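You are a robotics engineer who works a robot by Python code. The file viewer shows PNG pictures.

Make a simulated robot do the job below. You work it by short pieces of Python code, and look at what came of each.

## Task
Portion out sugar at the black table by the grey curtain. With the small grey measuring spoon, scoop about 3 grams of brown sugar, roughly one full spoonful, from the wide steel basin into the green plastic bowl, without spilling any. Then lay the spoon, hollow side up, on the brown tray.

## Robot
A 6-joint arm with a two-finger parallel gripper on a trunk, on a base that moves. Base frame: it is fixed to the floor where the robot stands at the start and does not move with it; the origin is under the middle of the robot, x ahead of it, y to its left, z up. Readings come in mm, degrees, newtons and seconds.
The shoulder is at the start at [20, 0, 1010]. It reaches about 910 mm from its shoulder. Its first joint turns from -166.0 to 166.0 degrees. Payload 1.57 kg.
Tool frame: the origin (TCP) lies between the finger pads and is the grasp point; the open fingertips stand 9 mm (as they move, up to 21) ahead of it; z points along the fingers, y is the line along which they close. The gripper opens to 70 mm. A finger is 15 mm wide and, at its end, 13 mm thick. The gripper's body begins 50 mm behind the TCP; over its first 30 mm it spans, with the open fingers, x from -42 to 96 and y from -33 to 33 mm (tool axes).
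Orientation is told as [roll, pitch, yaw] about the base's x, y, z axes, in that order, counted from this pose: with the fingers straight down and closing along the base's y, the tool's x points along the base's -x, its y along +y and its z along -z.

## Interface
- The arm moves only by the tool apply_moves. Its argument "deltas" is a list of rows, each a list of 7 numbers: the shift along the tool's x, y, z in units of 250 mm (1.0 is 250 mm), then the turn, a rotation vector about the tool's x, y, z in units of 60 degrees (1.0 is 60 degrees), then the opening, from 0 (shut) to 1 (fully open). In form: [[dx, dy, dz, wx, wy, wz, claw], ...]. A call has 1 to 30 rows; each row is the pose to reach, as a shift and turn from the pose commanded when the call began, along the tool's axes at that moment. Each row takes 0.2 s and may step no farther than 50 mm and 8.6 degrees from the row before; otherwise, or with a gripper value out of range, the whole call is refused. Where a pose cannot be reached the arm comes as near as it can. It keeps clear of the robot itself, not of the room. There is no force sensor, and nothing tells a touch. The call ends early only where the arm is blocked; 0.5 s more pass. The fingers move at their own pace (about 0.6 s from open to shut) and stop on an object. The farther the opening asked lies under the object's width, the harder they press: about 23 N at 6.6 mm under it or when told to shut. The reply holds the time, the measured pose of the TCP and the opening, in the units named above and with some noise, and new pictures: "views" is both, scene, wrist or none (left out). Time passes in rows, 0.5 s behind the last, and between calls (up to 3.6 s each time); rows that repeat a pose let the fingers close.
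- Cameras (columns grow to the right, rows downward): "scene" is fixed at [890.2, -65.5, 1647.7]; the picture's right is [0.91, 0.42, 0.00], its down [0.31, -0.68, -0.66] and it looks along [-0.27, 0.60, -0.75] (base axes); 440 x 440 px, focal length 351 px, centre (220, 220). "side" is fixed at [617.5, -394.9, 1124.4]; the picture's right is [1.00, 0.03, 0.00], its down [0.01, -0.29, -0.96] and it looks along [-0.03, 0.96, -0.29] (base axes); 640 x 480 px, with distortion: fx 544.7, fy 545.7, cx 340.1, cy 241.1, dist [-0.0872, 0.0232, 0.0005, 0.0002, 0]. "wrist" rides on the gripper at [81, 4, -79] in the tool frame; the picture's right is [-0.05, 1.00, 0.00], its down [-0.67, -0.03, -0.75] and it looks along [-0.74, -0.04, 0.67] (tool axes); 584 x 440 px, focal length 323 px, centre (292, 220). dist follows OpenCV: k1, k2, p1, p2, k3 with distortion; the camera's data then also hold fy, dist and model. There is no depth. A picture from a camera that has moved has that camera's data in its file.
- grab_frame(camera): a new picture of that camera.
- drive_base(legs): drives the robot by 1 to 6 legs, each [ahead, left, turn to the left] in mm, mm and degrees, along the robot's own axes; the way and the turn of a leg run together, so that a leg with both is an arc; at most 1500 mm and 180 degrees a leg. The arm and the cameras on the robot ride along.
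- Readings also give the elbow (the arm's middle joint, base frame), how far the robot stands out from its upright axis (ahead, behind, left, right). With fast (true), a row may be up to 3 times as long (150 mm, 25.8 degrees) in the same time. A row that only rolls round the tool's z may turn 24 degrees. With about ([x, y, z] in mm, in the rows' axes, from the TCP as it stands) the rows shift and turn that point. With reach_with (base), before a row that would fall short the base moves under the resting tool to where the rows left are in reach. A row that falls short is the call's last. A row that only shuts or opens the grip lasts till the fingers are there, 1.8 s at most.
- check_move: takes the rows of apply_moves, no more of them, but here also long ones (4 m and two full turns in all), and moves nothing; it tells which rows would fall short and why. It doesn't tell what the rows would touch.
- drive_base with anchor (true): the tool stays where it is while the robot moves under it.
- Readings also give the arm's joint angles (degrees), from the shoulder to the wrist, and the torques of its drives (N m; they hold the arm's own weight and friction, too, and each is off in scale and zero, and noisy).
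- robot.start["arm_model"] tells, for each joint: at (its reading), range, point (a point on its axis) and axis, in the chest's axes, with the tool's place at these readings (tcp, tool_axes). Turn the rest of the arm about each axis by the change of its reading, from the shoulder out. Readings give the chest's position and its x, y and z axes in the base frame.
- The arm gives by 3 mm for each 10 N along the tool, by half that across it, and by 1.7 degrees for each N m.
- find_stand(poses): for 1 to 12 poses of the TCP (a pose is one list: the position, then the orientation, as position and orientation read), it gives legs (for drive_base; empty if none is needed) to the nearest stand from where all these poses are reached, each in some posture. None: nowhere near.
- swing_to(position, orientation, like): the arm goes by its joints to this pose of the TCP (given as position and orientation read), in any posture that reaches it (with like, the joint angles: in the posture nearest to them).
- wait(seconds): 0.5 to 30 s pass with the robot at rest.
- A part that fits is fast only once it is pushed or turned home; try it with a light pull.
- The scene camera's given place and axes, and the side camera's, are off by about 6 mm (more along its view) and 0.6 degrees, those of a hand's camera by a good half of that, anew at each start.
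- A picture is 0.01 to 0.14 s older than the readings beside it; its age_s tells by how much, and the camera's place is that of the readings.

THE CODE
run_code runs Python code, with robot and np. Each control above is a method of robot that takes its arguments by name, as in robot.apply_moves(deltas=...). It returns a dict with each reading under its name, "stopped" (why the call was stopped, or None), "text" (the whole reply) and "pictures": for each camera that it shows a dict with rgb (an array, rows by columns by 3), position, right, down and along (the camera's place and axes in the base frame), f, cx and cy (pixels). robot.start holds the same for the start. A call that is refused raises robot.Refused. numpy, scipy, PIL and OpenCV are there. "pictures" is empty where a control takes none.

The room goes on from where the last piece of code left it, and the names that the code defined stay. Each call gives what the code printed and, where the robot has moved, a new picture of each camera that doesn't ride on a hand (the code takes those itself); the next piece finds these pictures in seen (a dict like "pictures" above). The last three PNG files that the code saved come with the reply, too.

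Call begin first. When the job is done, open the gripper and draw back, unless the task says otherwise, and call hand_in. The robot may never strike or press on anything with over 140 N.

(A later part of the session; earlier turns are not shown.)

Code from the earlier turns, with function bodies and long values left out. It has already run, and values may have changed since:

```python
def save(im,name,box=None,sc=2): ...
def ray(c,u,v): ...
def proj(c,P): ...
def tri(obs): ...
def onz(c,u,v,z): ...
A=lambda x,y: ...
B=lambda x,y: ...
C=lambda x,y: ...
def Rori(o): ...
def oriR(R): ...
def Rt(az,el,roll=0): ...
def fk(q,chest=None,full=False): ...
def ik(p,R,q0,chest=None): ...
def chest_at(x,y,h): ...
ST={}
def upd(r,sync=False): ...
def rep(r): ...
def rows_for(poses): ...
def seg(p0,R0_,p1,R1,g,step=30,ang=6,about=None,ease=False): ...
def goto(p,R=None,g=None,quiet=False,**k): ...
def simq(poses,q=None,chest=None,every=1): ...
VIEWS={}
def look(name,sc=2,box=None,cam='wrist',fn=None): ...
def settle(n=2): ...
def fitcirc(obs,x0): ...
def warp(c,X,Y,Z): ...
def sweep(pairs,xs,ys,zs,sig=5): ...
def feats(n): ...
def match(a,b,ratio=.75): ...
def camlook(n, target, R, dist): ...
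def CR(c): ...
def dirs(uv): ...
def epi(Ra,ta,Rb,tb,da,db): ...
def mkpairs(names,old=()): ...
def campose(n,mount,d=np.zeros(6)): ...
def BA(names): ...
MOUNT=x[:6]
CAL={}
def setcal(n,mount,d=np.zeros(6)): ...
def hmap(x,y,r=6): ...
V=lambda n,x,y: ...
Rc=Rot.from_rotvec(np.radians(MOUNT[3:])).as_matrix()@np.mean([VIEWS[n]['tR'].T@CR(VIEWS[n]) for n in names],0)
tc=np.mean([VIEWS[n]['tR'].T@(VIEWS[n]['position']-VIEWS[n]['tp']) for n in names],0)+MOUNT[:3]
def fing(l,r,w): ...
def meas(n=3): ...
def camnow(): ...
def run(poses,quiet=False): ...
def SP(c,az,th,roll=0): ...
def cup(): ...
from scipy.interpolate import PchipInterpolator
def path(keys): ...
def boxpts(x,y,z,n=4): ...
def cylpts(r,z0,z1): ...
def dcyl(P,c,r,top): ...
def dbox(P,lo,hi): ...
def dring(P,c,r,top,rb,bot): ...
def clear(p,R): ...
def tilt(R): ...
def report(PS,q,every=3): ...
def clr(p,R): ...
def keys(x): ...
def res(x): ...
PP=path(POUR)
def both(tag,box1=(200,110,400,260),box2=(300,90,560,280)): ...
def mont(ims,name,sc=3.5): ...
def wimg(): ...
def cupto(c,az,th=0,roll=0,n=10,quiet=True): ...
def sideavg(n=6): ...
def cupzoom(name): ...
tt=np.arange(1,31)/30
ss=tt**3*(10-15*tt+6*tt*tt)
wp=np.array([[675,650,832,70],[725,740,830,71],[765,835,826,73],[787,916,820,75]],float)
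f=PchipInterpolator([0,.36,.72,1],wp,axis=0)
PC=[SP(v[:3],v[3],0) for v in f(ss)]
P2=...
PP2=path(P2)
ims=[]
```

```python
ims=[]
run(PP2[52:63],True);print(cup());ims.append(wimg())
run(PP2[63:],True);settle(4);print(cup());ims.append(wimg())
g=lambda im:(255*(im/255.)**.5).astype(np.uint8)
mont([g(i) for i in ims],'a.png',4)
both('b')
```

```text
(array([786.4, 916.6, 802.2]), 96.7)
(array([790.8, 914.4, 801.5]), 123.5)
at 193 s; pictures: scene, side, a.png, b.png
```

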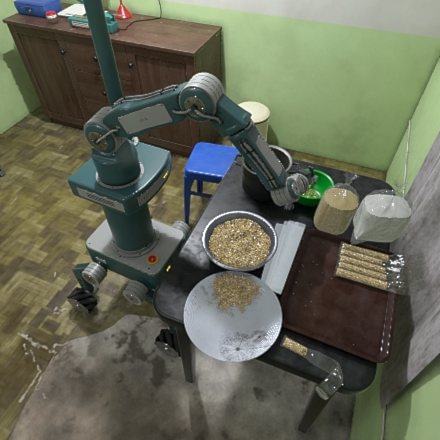

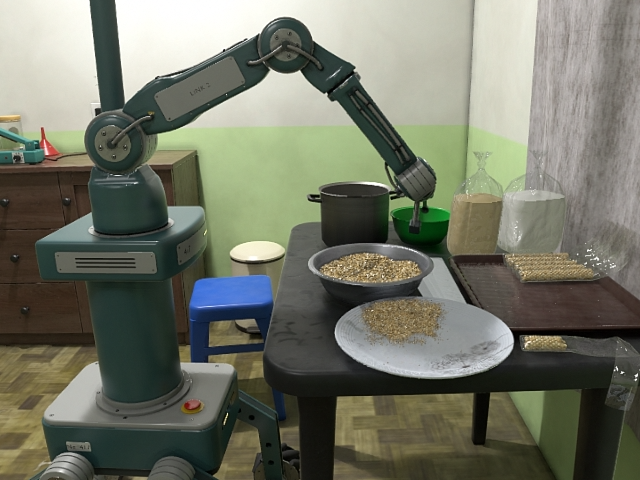

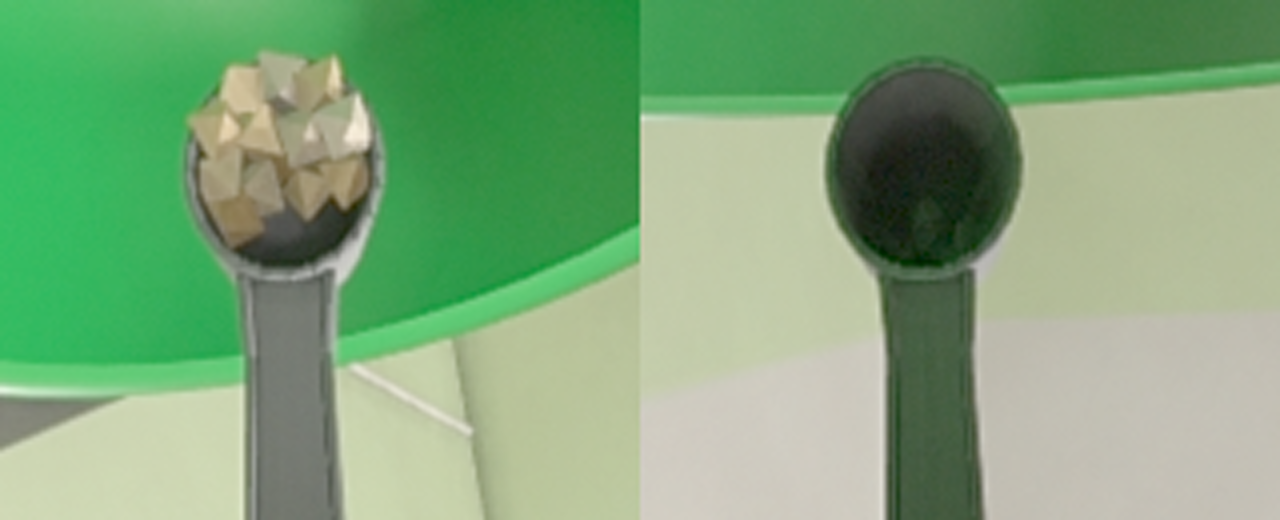

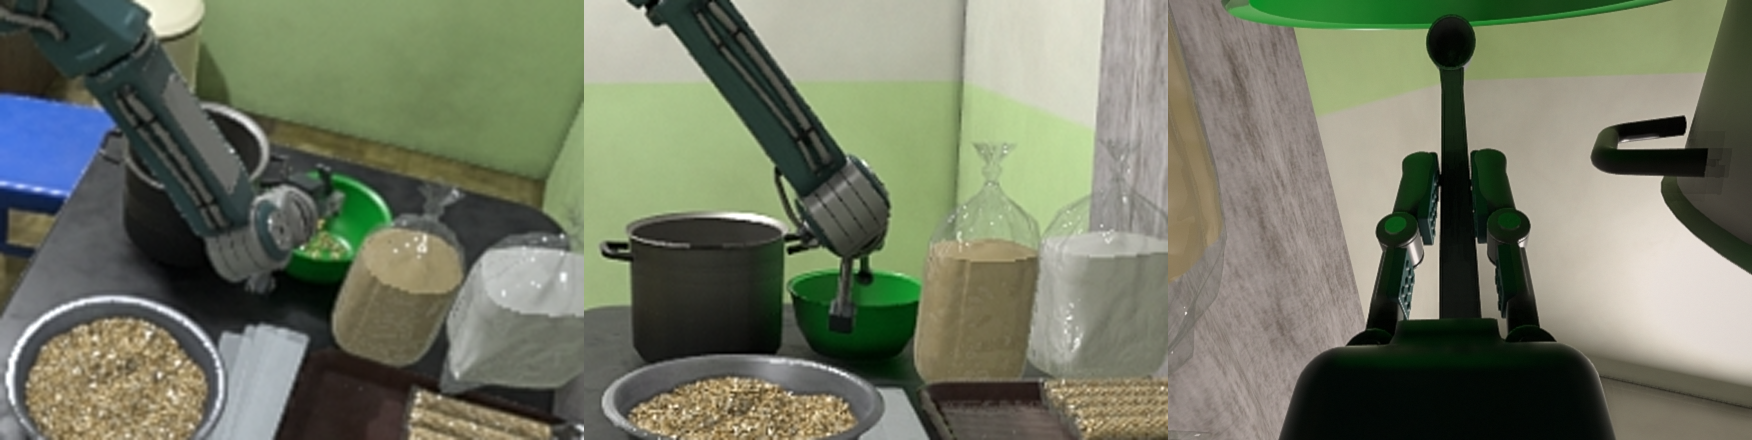

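```python
run(seg(ST['p'],ST['R'],PP[-1][0],PP[-1][1],0,step=8)+PP[::-1][1:]+[SP([787,916,822],75,0)],True)
cupto([790,916,880],75,n=6)
cupto([810,900,880],75,n=4);settle();look('e1',fn='e1.png')
c=VIEWS['e1'];uv=proj(c,[785,917,726])[0].astype(int);print(uv)
save(c['rgb'],'a.png',(uv[0]-70,uv[1]-65,uv[0]+70,uv[1]+65),7)
```

```text
[264 152]
at 207 s; pictures: scene, side, e1.png, a.png
```

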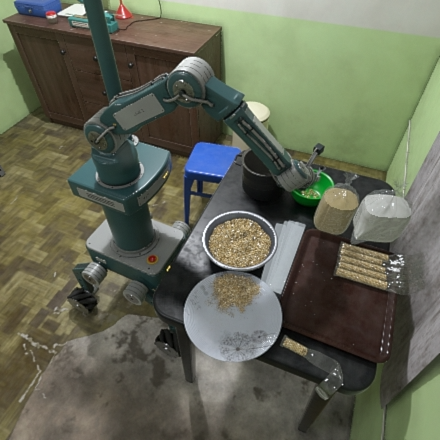

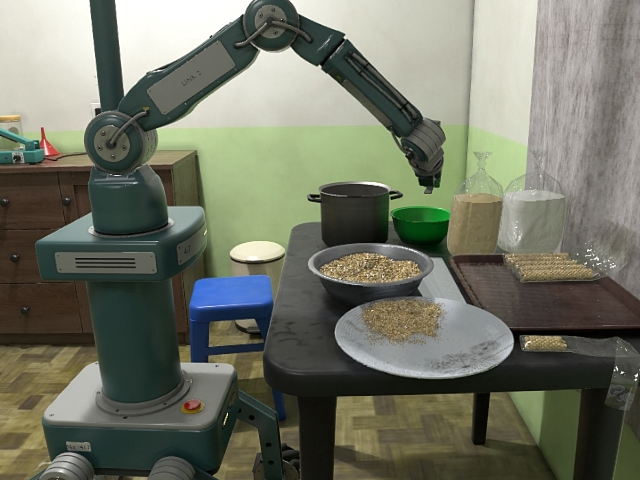

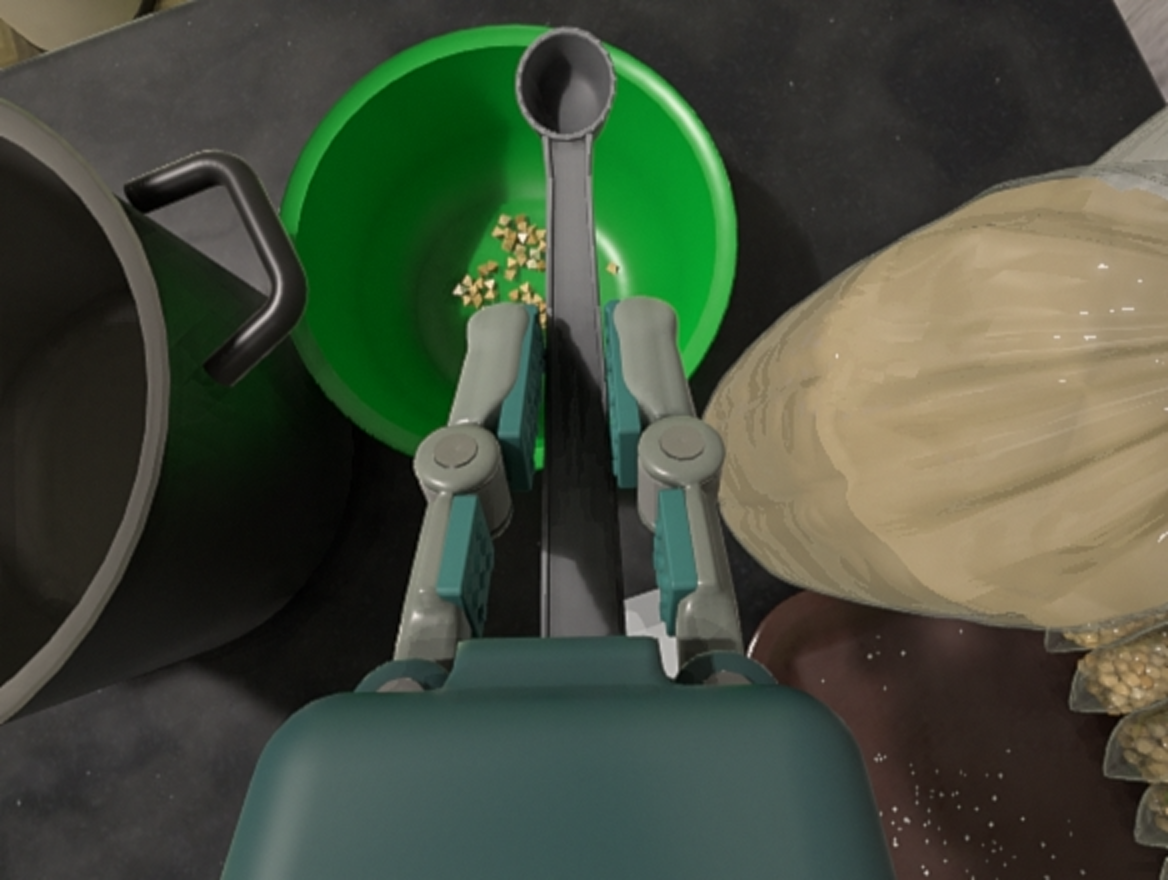

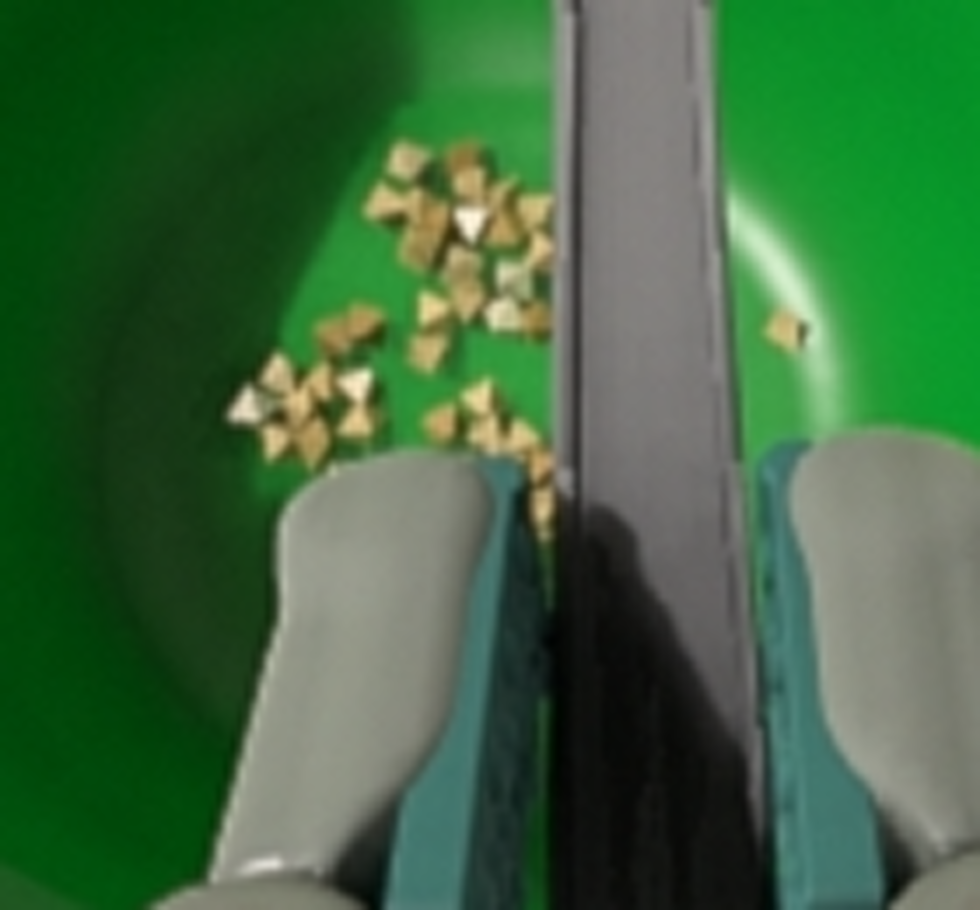

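```python
best=[]
for ro in(-25,25):
  for dx in(-40,-20,0,20):
    for y in(860,880):
      for z in (830,850,870):
        p,R,_=SP([785+dx,y,z],70,5,ro);cam=dict(position=p+R@tc,right=R@Rc[:,0],down=R@Rc[:,1],along=R@Rc[:,2],f=323.3,cx=292,cy=220)
        uv=proj(cam,[785,917,726])[0];cl=clear(p,R)[0]
        if abs(uv[0]-285)>80 and 55<uv[1]<150 and cl[0]>22: best.append((round(np.linalg.norm(cam['position']-[785,917,726])),ro,dx,y,z,uv,cl))
best.sort(key=lambda b:b[0]);print(best[:4])
_,ro,dx,y,z,_,_=best[0]
cupto([785+dx,y,885],70,5,ro,n=8);cupto([785+dx,y,z],70,5,ro,n=6);settle();look('e2',fn='e1.png')
c=VIEWS['e2'];uv=proj(c,[785,917,726])[0].astype(int);print(uv)
save(c['rgb'],'a.png',(uv[0]-65,max(0,uv[1]-60),uv[0]+65,uv[1]+60),8)
```

```text
[]
Traceback (most recent call last):
  File "code40", line 11, in <module>
    _,ro,dx,y,z,_,_=best[0]
                    ~~~~^^^
IndexError: list index out of range
at 207 s; pictures: none, as the robot has not moved
```

```python
best=[]
for ro in(-35,-20,0,20,35):
 for az in (55,75,95):
  for dx in(-70,-50,-25,0,25):
    for y in(840,870,900):
      for z in (850,870,890,910):
        p,R,_=SP([785+dx,y,z],az,5,ro);cam=dict(position=p+R@tc,right=R@Rc[:,0],down=R@Rc[:,1],along=R@Rc[:,2],f=323.3,cx=292,cy=220)
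        uv=proj(cam,[785,917,726])[0];v=cam['position']-[785,917,726]
        if abs(uv[0]-285)>68 and 50<uv[1]<125 and np.hypot(*v[:2])/v[2]<.55:
            cl=clear(p,R)[0]
            if cl[0]>22: best.append((round(np.linalg.norm(v)),ro,az,dx,y,z,uv,cl))
best.sort(key=lambda b:b[0])
for b in best[:8]: print(b)
```

```text
(262, -20, 55, 25, 900, 850, array([211.8, 119.6]), (26.8, 'fing', 'bag'))
(264, -35, 55, 0, 900, 850, array([214.7,  94.2]), (27.3, 'fing', 'poth'))
(273, -35, 55, 0, 870, 850, array([204.8,  52. ]), (42.1, 'spoon', 'poth'))
(279, 35, 95, -25, 900, 870, array([395.8,  79.7]), (25.5, 'spoon', 'poth'))
(282, 20, 95, -25, 900, 870, array([366.4, 103.4]), (24.0, 'spoon', 'poth'))
(282, 35, 75, 0, 900, 870, array([359.1, 101.3]), (30.1, 'fing', 'poth'))
(283, -35, 55, 0, 900, 870, array([210. , 101.8]), (32.9, 'fing', 'poth'))
(291, -35, 55, 0, 870, 870, array([200.8,  62.8]), (43.8, 'fing', 'bag'))
at 207 s; pictures: none, as the robot has not moved
```

```python
cupto([785,895,900],70,5,0,n=6)
cupto([785,895,900],55,5,-35,n=12);cupto([785,895,858],55,5,-35,n=6);settle();look('e2',fn='e1.png')
c=VIEWS['e2'];uv=proj(c,[785,917,726])[0].astype(int);print(uv)
save(c['rgb'],'a.png',(uv[0]-65,max(0,uv[1]-65),uv[0]+65,uv[1]+55),8)
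```

```text
[211  94]
at 213 s; pictures: scene, side, e1.png, a.png
```

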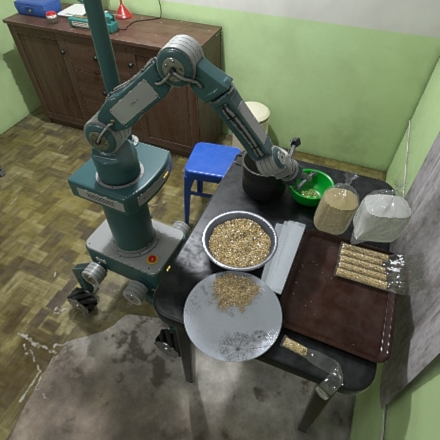

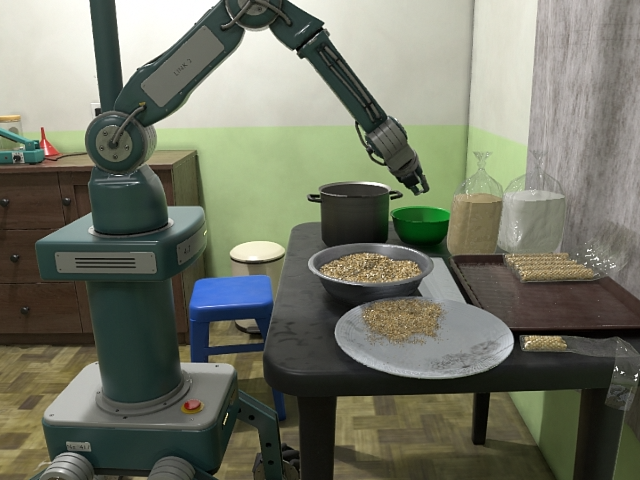

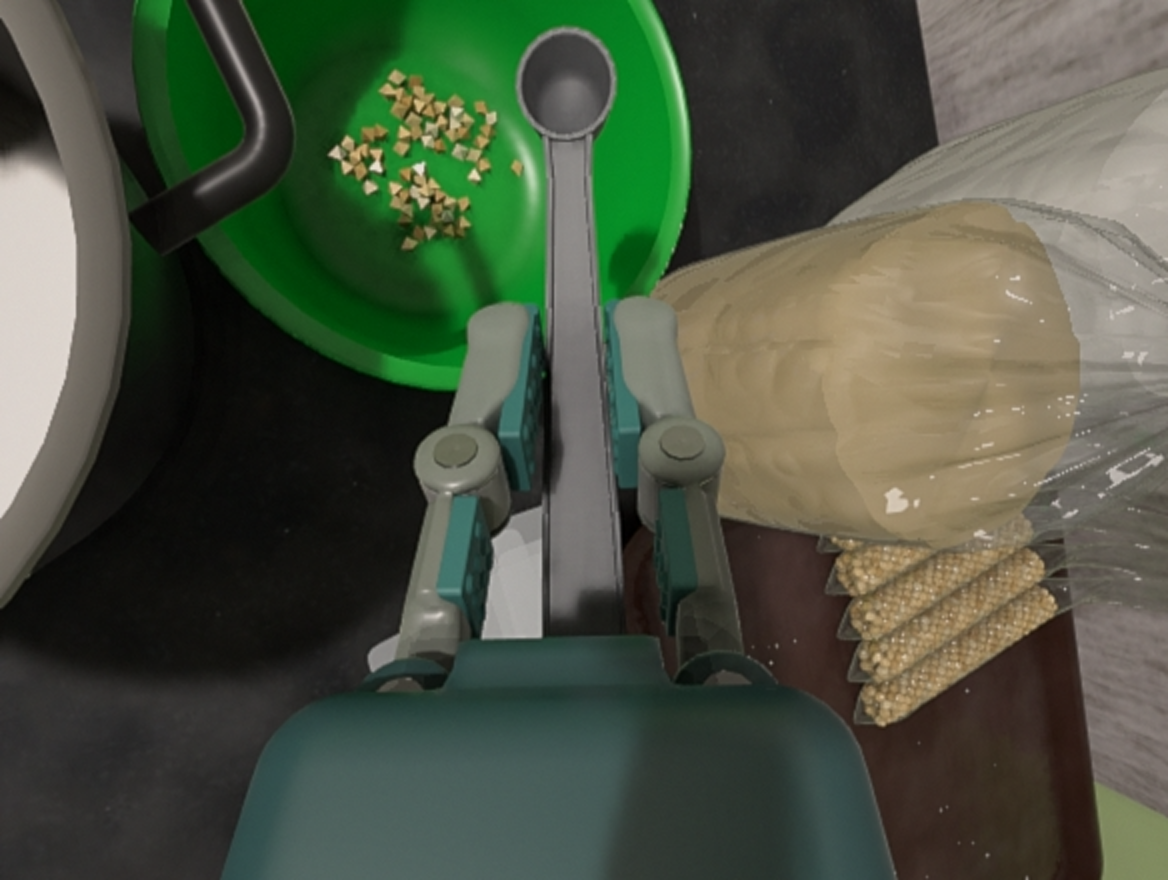

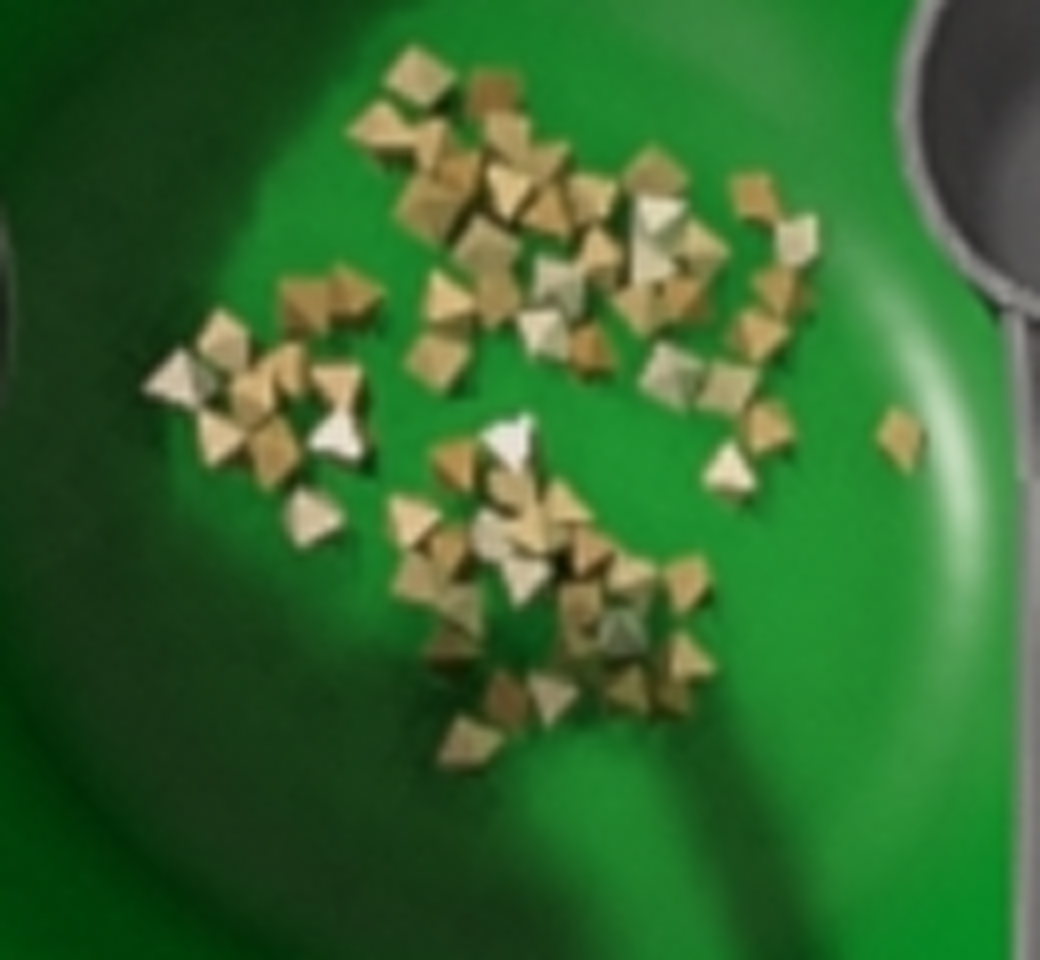

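```python
GR=np.array([(418,78),(493,92),(382,132),(430,143),(506,135),(545,163),(458,170),(430,208),(510,190),(548,208),(592,195),(597,252),(487,248),(495,298),(448,298),(438,362),(557,285),(545,333),(590,352),(655,175),(660,215),(652,265),(703,250),(640,308),(685,298),(755,197),(797,240),(782,290),(762,335),(672,375),(730,387),(768,428),(730,470),(902,438),(305,305),(352,293),(225,340),(180,380),(288,367),(253,395),(338,385),(338,435),(220,437),(273,453),(313,518),(512,440),(457,463),(512,488),(565,505),(535,528),(495,535),(525,578),(588,552),(413,520),(448,550),(418,578),(460,605),(455,645),(630,575),(688,582),(582,605),(622,632),(582,640),(688,658),(630,690),(672,695),(508,697),(552,697),(468,745)],float)
setcal('e2',MOUNT)
Pg=np.array([onz(CAL['e2'],uv[0]-65+a/8,uv[1]-65+b/8,726) for a,b in GR])
D=np.linalg.norm(Pg[:,None]-Pg[None],axis=2)+np.eye(len(Pg))*99
print(len(Pg),np.sort(D.min(1)));
pd=np.sort(D[np.triu_indices(len(Pg),1)]);print(np.histogram(pd[pd<7],np.arange(3,7.1,.25)))
for d in(3.8,4.0,4.2): print(d,[round(len(Pg)*np.pi/6*d**3/.6*rho/1000,2) for rho in(.75,.85)])
```

```text
69 [ 3.2  3.2  3.3  3.3  3.7  3.7  3.7  3.7  3.8  3.8  3.8  3.8  3.9  3.9
  3.9  4.   4.   4.1  4.1  4.1  4.1  4.1  4.1  4.1  4.1  4.1  4.2  4.2
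  4.3  4.3  4.3  4.4  4.4  4.4  4.4  4.4  4.4  4.4  4.5  4.5  4.5  4.5
  4.5  4.6  4.6  4.6  4.6  4.6  4.7  4.8  4.9  5.1  5.1  5.1  5.1  5.1
  5.3  5.3  5.3  5.4  5.7  5.7  5.8  5.8  6.   6.1  6.2  6.4 13.9]
(array([ 1,  1,  2,  5,  9, 10, 10,  8, 10,  9,  9,  6,  8,  8,  6,  8]), array([3. , 3.2, 3.5, 3.8, 4. , 4.2, 4.5, 4.8, 5. , 5.2, 5.5, 5.8, 6. ,
       6.2, 6.5, 6.8, 7. ]))
3.8 [2.48, 2.81]
4.0 [2.89, 3.28]
4.2 [3.35, 3.79]
at 213 s; pictures: none, as the robot has not moved
```

```python
cupto([785,895,900],55,5,-35,n=5);cupto([770,870,900],65,0,0,n=10)
cupto([740,770,900],65,5,0,n=8);settle();look('r1')
cupto([800,610,900],45,5,0,n=12)
PT=seg(ST['p'],ST['R'],*SP([1025,555,850],24,1)[:2],0,step=20,ang=4)
simq(PT,every=4);print(min(clear(p,R)[0] for p,R,_ in PT));simq([SP([1025,555,735],24,1)],q=ST['q'])
run(PT);settle();look('t3')
cupto([1025,555,785],24,1,n=8);settle();look('t4')
```

```text
0 [771.9 561.  909. ] [19.4 38.9 98.2 75.1 44.8 59. ] 0.0
4 [842.2 549.  890.8] [17.5 47.7 85.1 77.1 40.3 65.9] 0.0
8 [912.5 537.  872.6] [15.8 57.8 68.7 74.8 35.7 76.9] 0.0
11 [965.2 528.  859. ] [14.6 67.3 52.  67.6 33.  90.7] 0.0
(100.5, 'spoon', 'basin')
0 [965.2 528.  744. ] [14.6 80.9 43.8 75.7 31.3 81.2] 0.0
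t 225.4 pos [965.3, 529.8, 858.8] ori [-0.5, 53.8, -156.3] w 12.7 q [14.5, 67.0, 0.0, 52.3, 68.0, 33.3, 90.6] stopped None
  err [ 0.1  1.8 -0.2] [0.3 0.  0.1] tq [-0.3, -30.86, 0.14, -9.97, 0.65, -0.07, 0.02]
at 228 s; pictures: scene, side, r1.png, t3.png, t4.png
```

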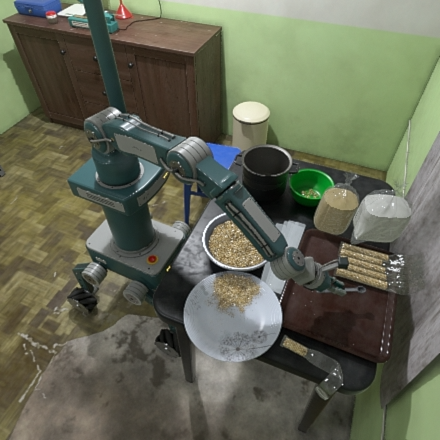

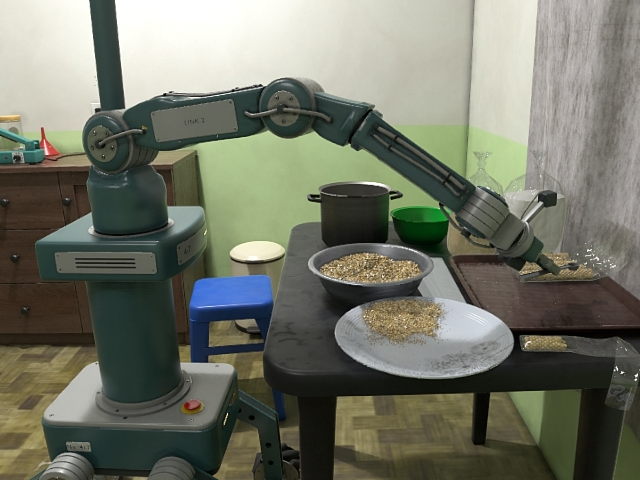

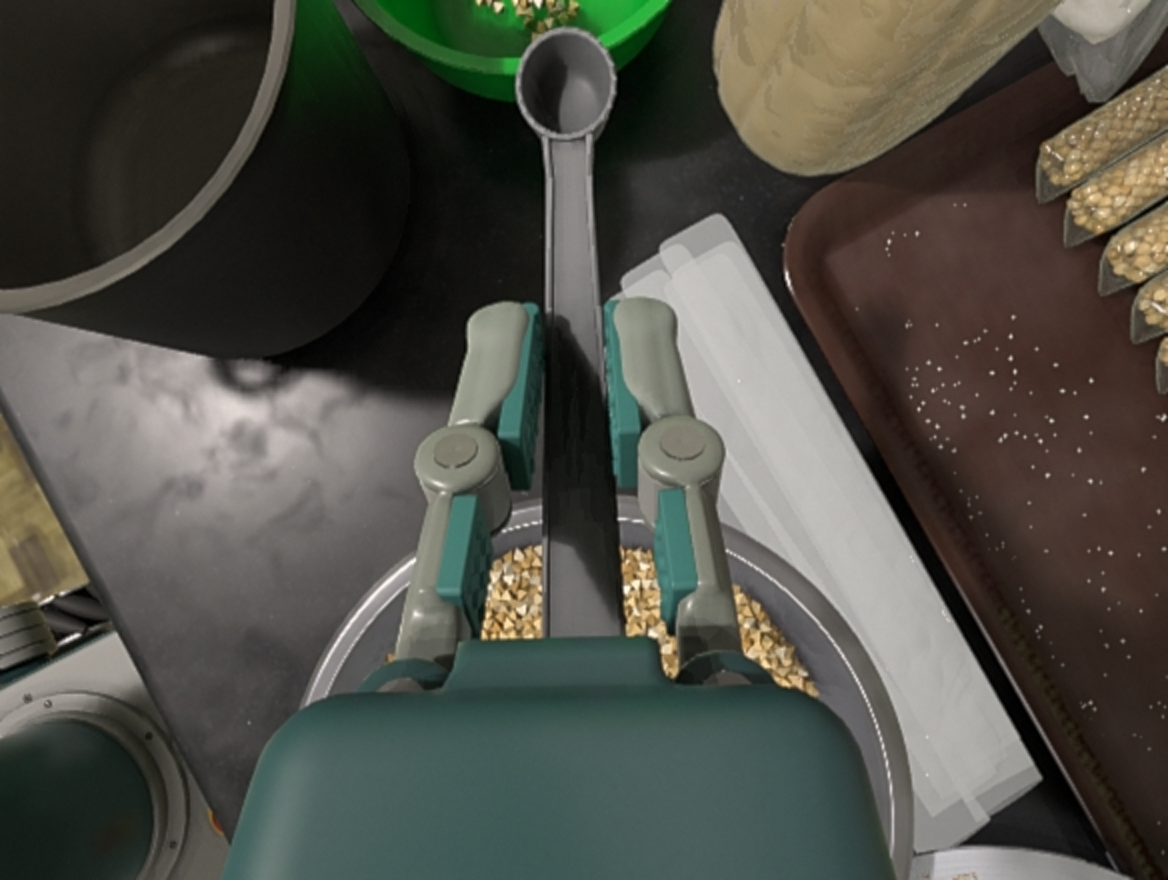

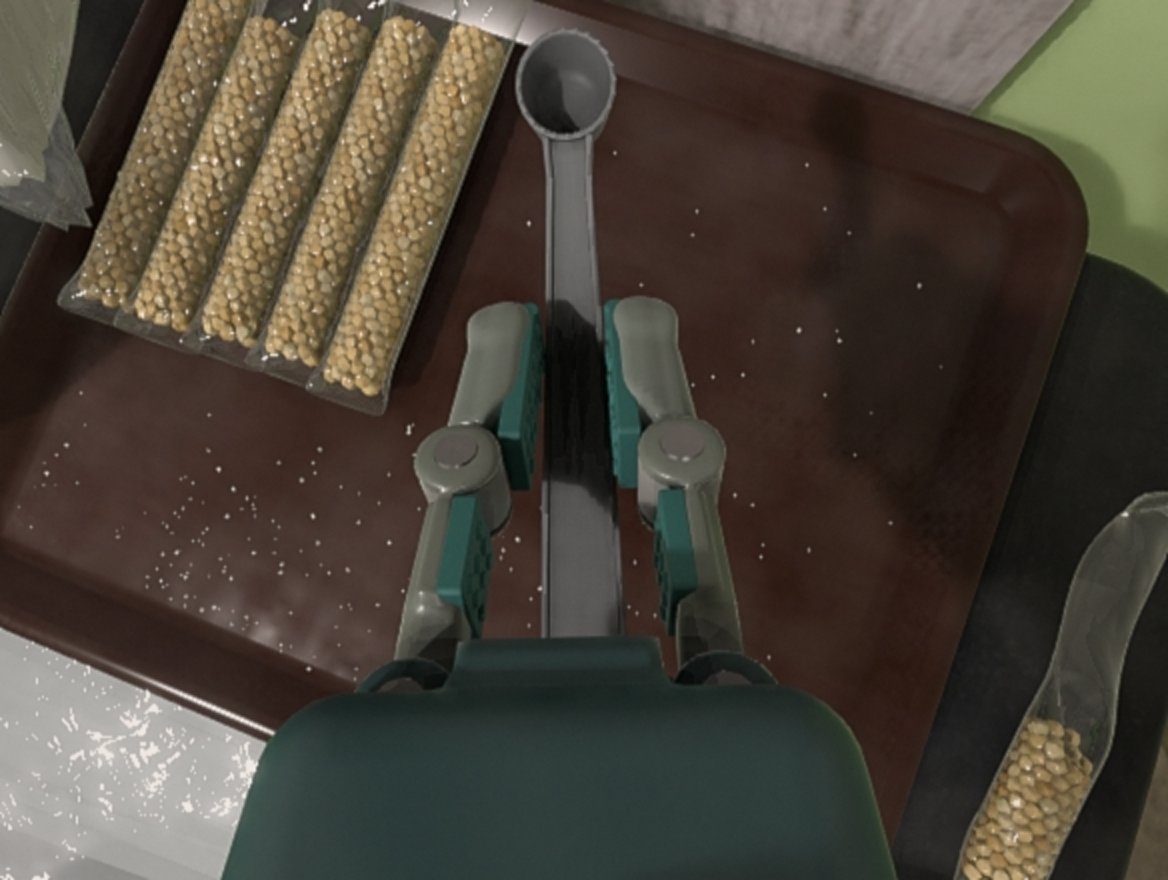

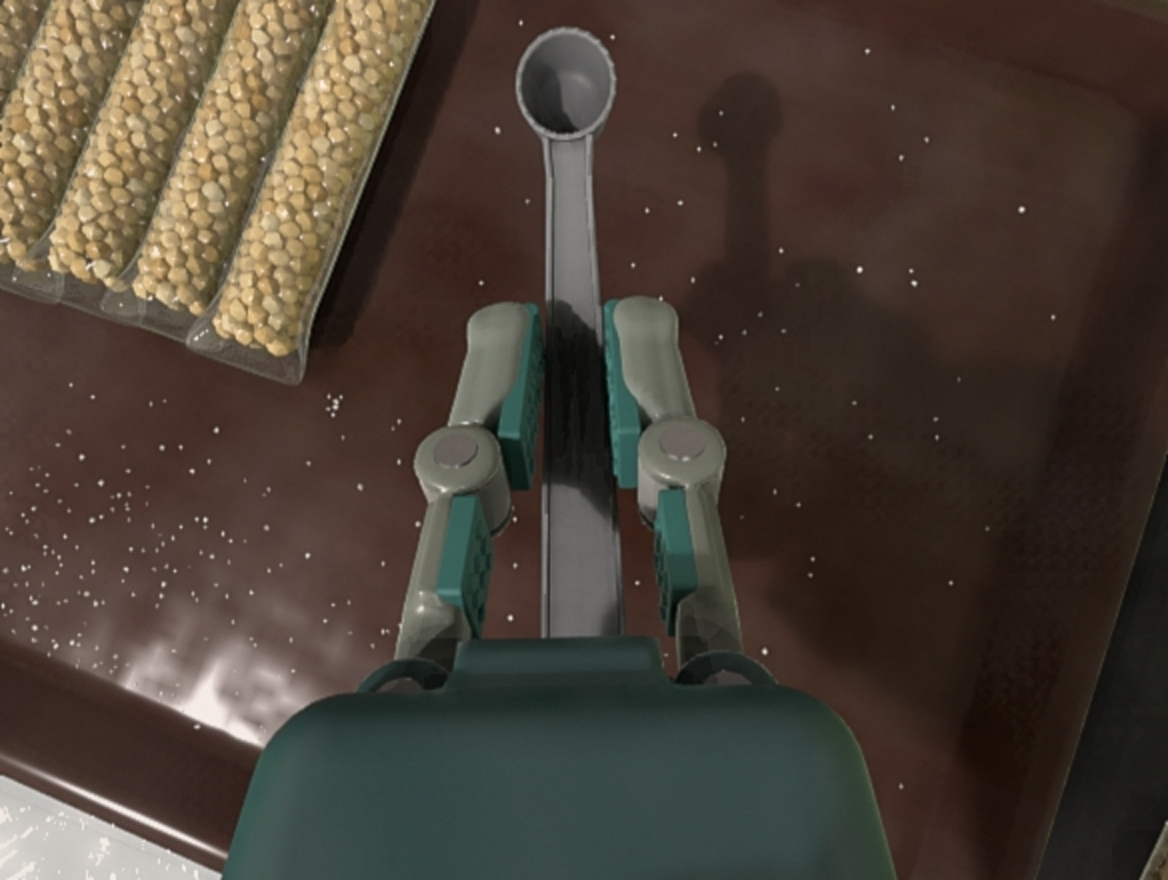

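```python
setcal('t3',MOUNT);setcal('t4',MOUNT)
for o in [[('t1',973,169),('t3',919,286),('t4',1021,209)],[('t1',868,160),('t3',799,330),('t4',860,269)],[('t1',815,48),('t3',807,165),('t4',867,51)],[('t1',865,261),('t3',855,455),('t4',936,419)],[('t1',545,101),('t3',410,429),('t4',334,404)]]:
    print(tri([V(*x) for x in o]))
cupto([1025,548,748],24,1,n=8);meas(2)
both('a',(270,230,410,335),(430,190,610,325))
```

```text
(array([1073.7,  440.8,  723.3]), [0.2, 0.7, 0.7])
(array([1040.2,  477.1,  725. ]), [0.1, 0.5, 0.5])
(array([1011.9,  508.6,  835. ]), [20.4, 20.3, 0.8])
(array([1004.5,  443.6,  729.8]), [0.6, 3.0, 3.0])
(array([948.4, 601.9, 724.5]), [0.4, 0.7, 0.6])
meas [965.2 520.7 756.3] cmd [965.2 521.  757. ] rot err [0.36, 0.05, 0.38] w 12.7 tq [-0.3, -31.44, 0.24, -10.16, 0.57, 0.2, 0.06]
at 231 s; pictures: scene, side, a.png
```

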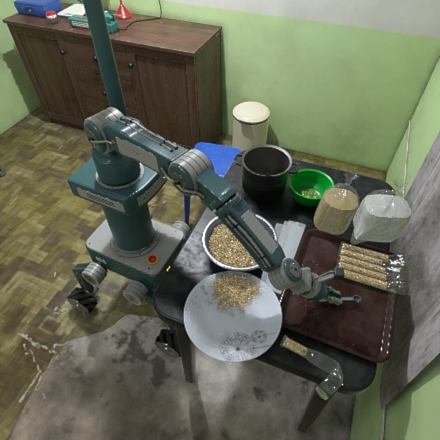

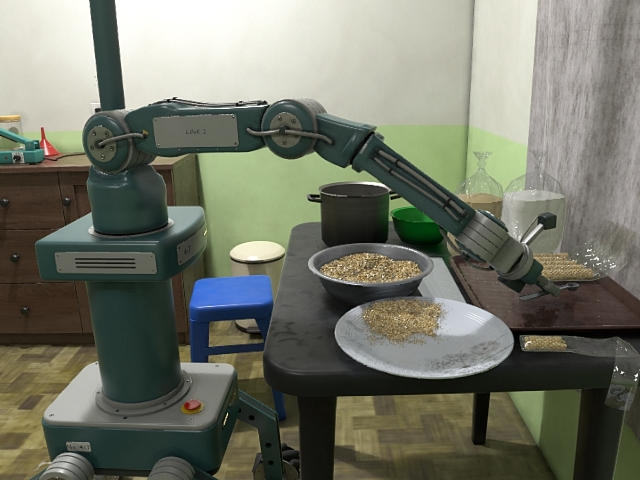

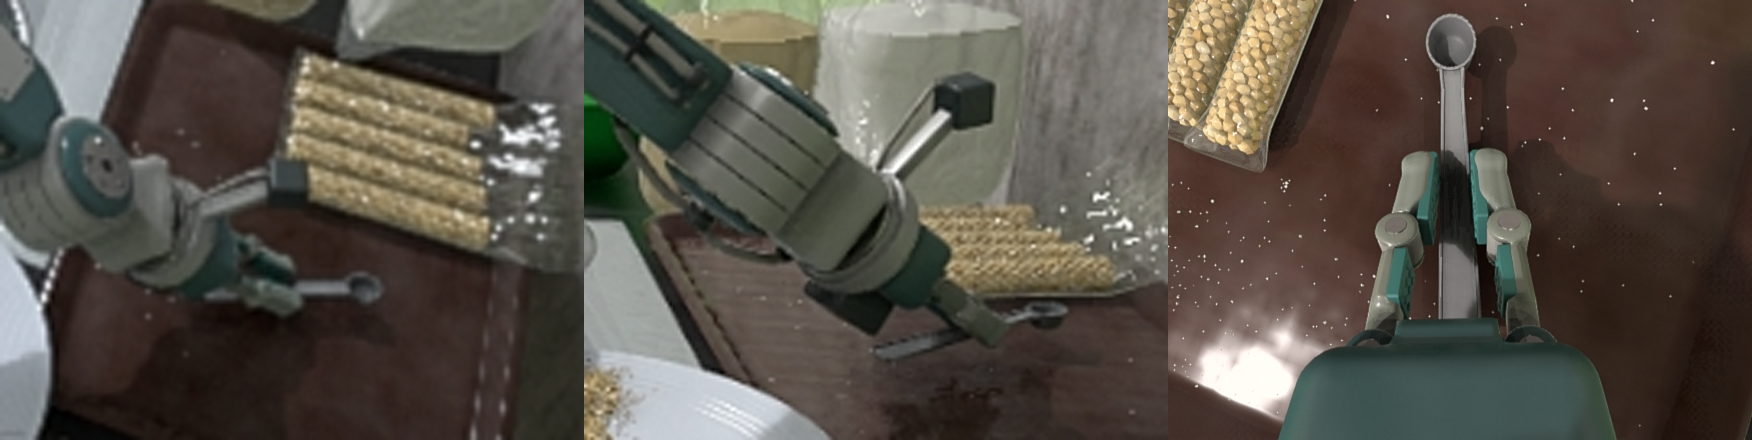

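```python
ims=[]
for z in(739,736.5,735):
    cupto([1025,548,z],24,1,n=4);meas(1);print(cup());ims.append(wimg())
save(np.hstack([i[0:320,212:372] for i in ims]),'a.png',None,3)
```

```text
meas [966.  522.2 748.8] cmd [965.2 521.  748. ] rot err [0.36, 0.05, 0.38] w 12.7 tq [-0.29, -31.86, 0.31, -10.0, 0.54, 0.19, 0.06]
(array([1025.6,  549.6,  739.9]), 1.0)
meas [965.1 521.8 745.3] cmd [965.2 521.  745.5] rot err [0.3, -0.09, 0.12] w 12.7 tq [-0.22, -31.5, 0.15, -10.01, 0.56, 0.21, 0.06]
(array([1024.9,  548.9,  736.5]), 0.8)
meas [965.1 521.8 743.7] cmd [965.2 521.  744. ] rot err [0.35, -0.06, 0.3] w 12.7 tq [-0.35, -31.33, 0.15, -9.98, 0.55, 0.23, 0.06]
(array([1024.8,  549.1,  734.9]), 0.9)
at 236 s; pictures: scene, side, a.png
```

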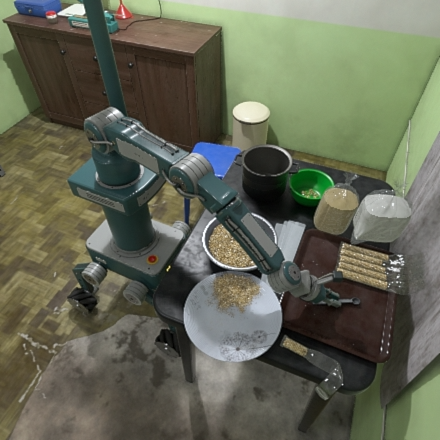

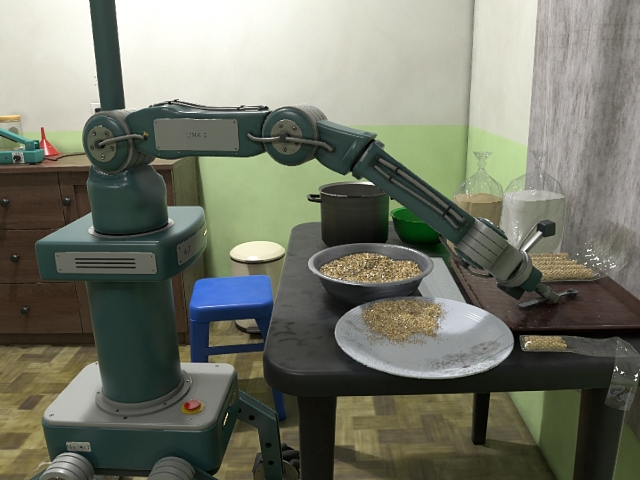

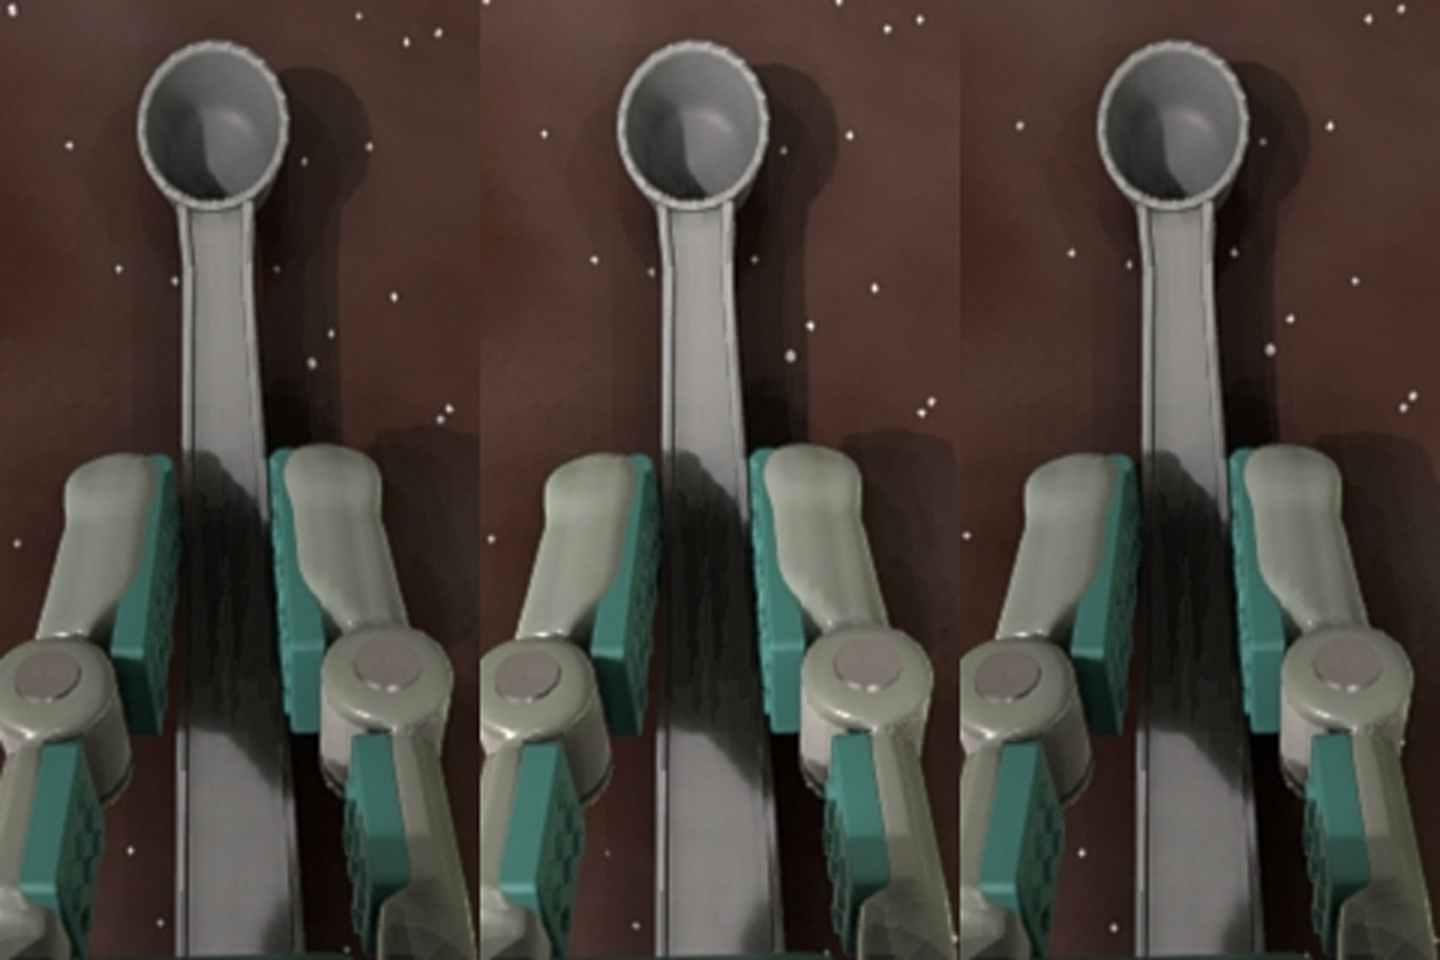

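```python
for z in(733.8,732.8):
    cupto([1025,548,z],24,1,n=3);meas(1);print(cup());ims.append(wimg())
    if abs(ST['last']['joint torques'][2+1]+10)>.6 or abs(ST['last']['joint torques'][4]-.55)>.15: print('touch');break
save(np.hstack([i[0:320,212:372] for i in ims[2:]]),'a.png',None,3)
```

```text
meas [965.1 522.  743.4] cmd [965.2 521.  742.8] rot err [0.43, -0.25, 0.1] w 12.7 tq [-0.47, -29.56, 0.08, -9.24, 0.44, 0.22, 0.01]
(array([1024.9,  549.1,  734.9]), 0.7)
touch
at 241 s; pictures: scene, side, a.png
```

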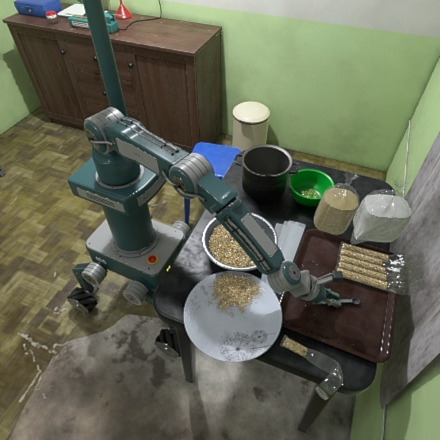

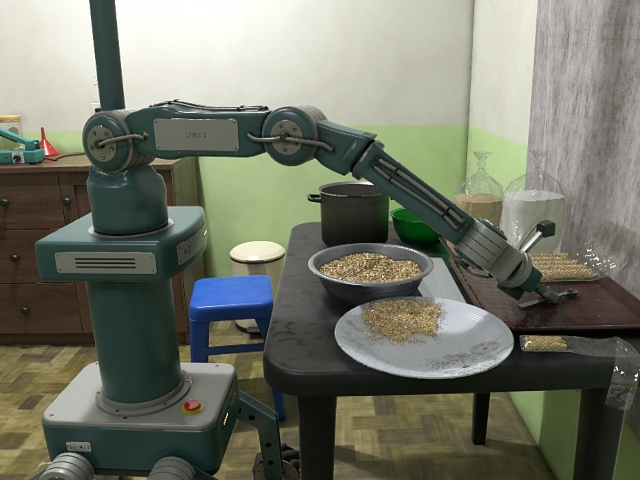

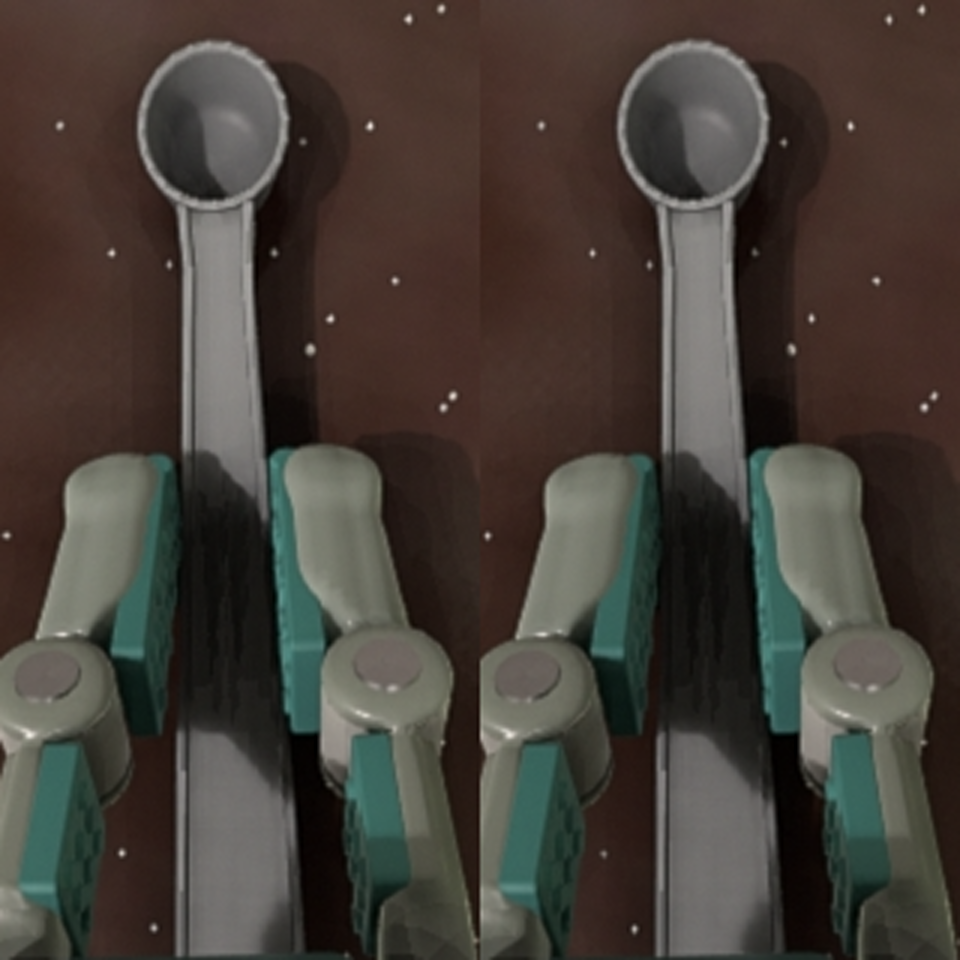

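```python
p=ST['p']+[0,0,.6];R=ST['R']
run([(p,R,g) for g in [0,.08,.15,.22,.22,.3,.38,.45,.45,.45]]);look('z1',fn='a.png')
goto(ST['p']+[0,0,30],step=6,quiet=True)
goto(ST['p']+[0,0,70],step=20,g=1.0);settle(3);look('z2',fn='b.png')
```

```text
t 247.4 pos [965.4, 522.0, 743.6] ori [-0.1, 53.7, -156.0] w 31.3 q [15.1, 81.2, 0.0, 42.8, 74.6, 32.2, 82.2] stopped None
  err [0.2 1.  0.2] [0.1 0.  0.1] tq [-0.32, -31.34, 0.3, -10.29, 0.53, 0.2, 0.08]
t 250.2 pos [966.1, 522.3, 843.9] ori [-0.3, 53.6, -156.0] w 69.9 q [15.1, 69.0, 0.0, 50.8, 68.3, 33.5, 89.6] stopped None
  err [0.9 1.3 0.5] [0.1 0.2 0.2] tq [-0.31, -30.67, 0.24, -10.75, 0.7, 0.1, 0.06]
at 251 s; pictures: scene, side, a.png, b.png
```

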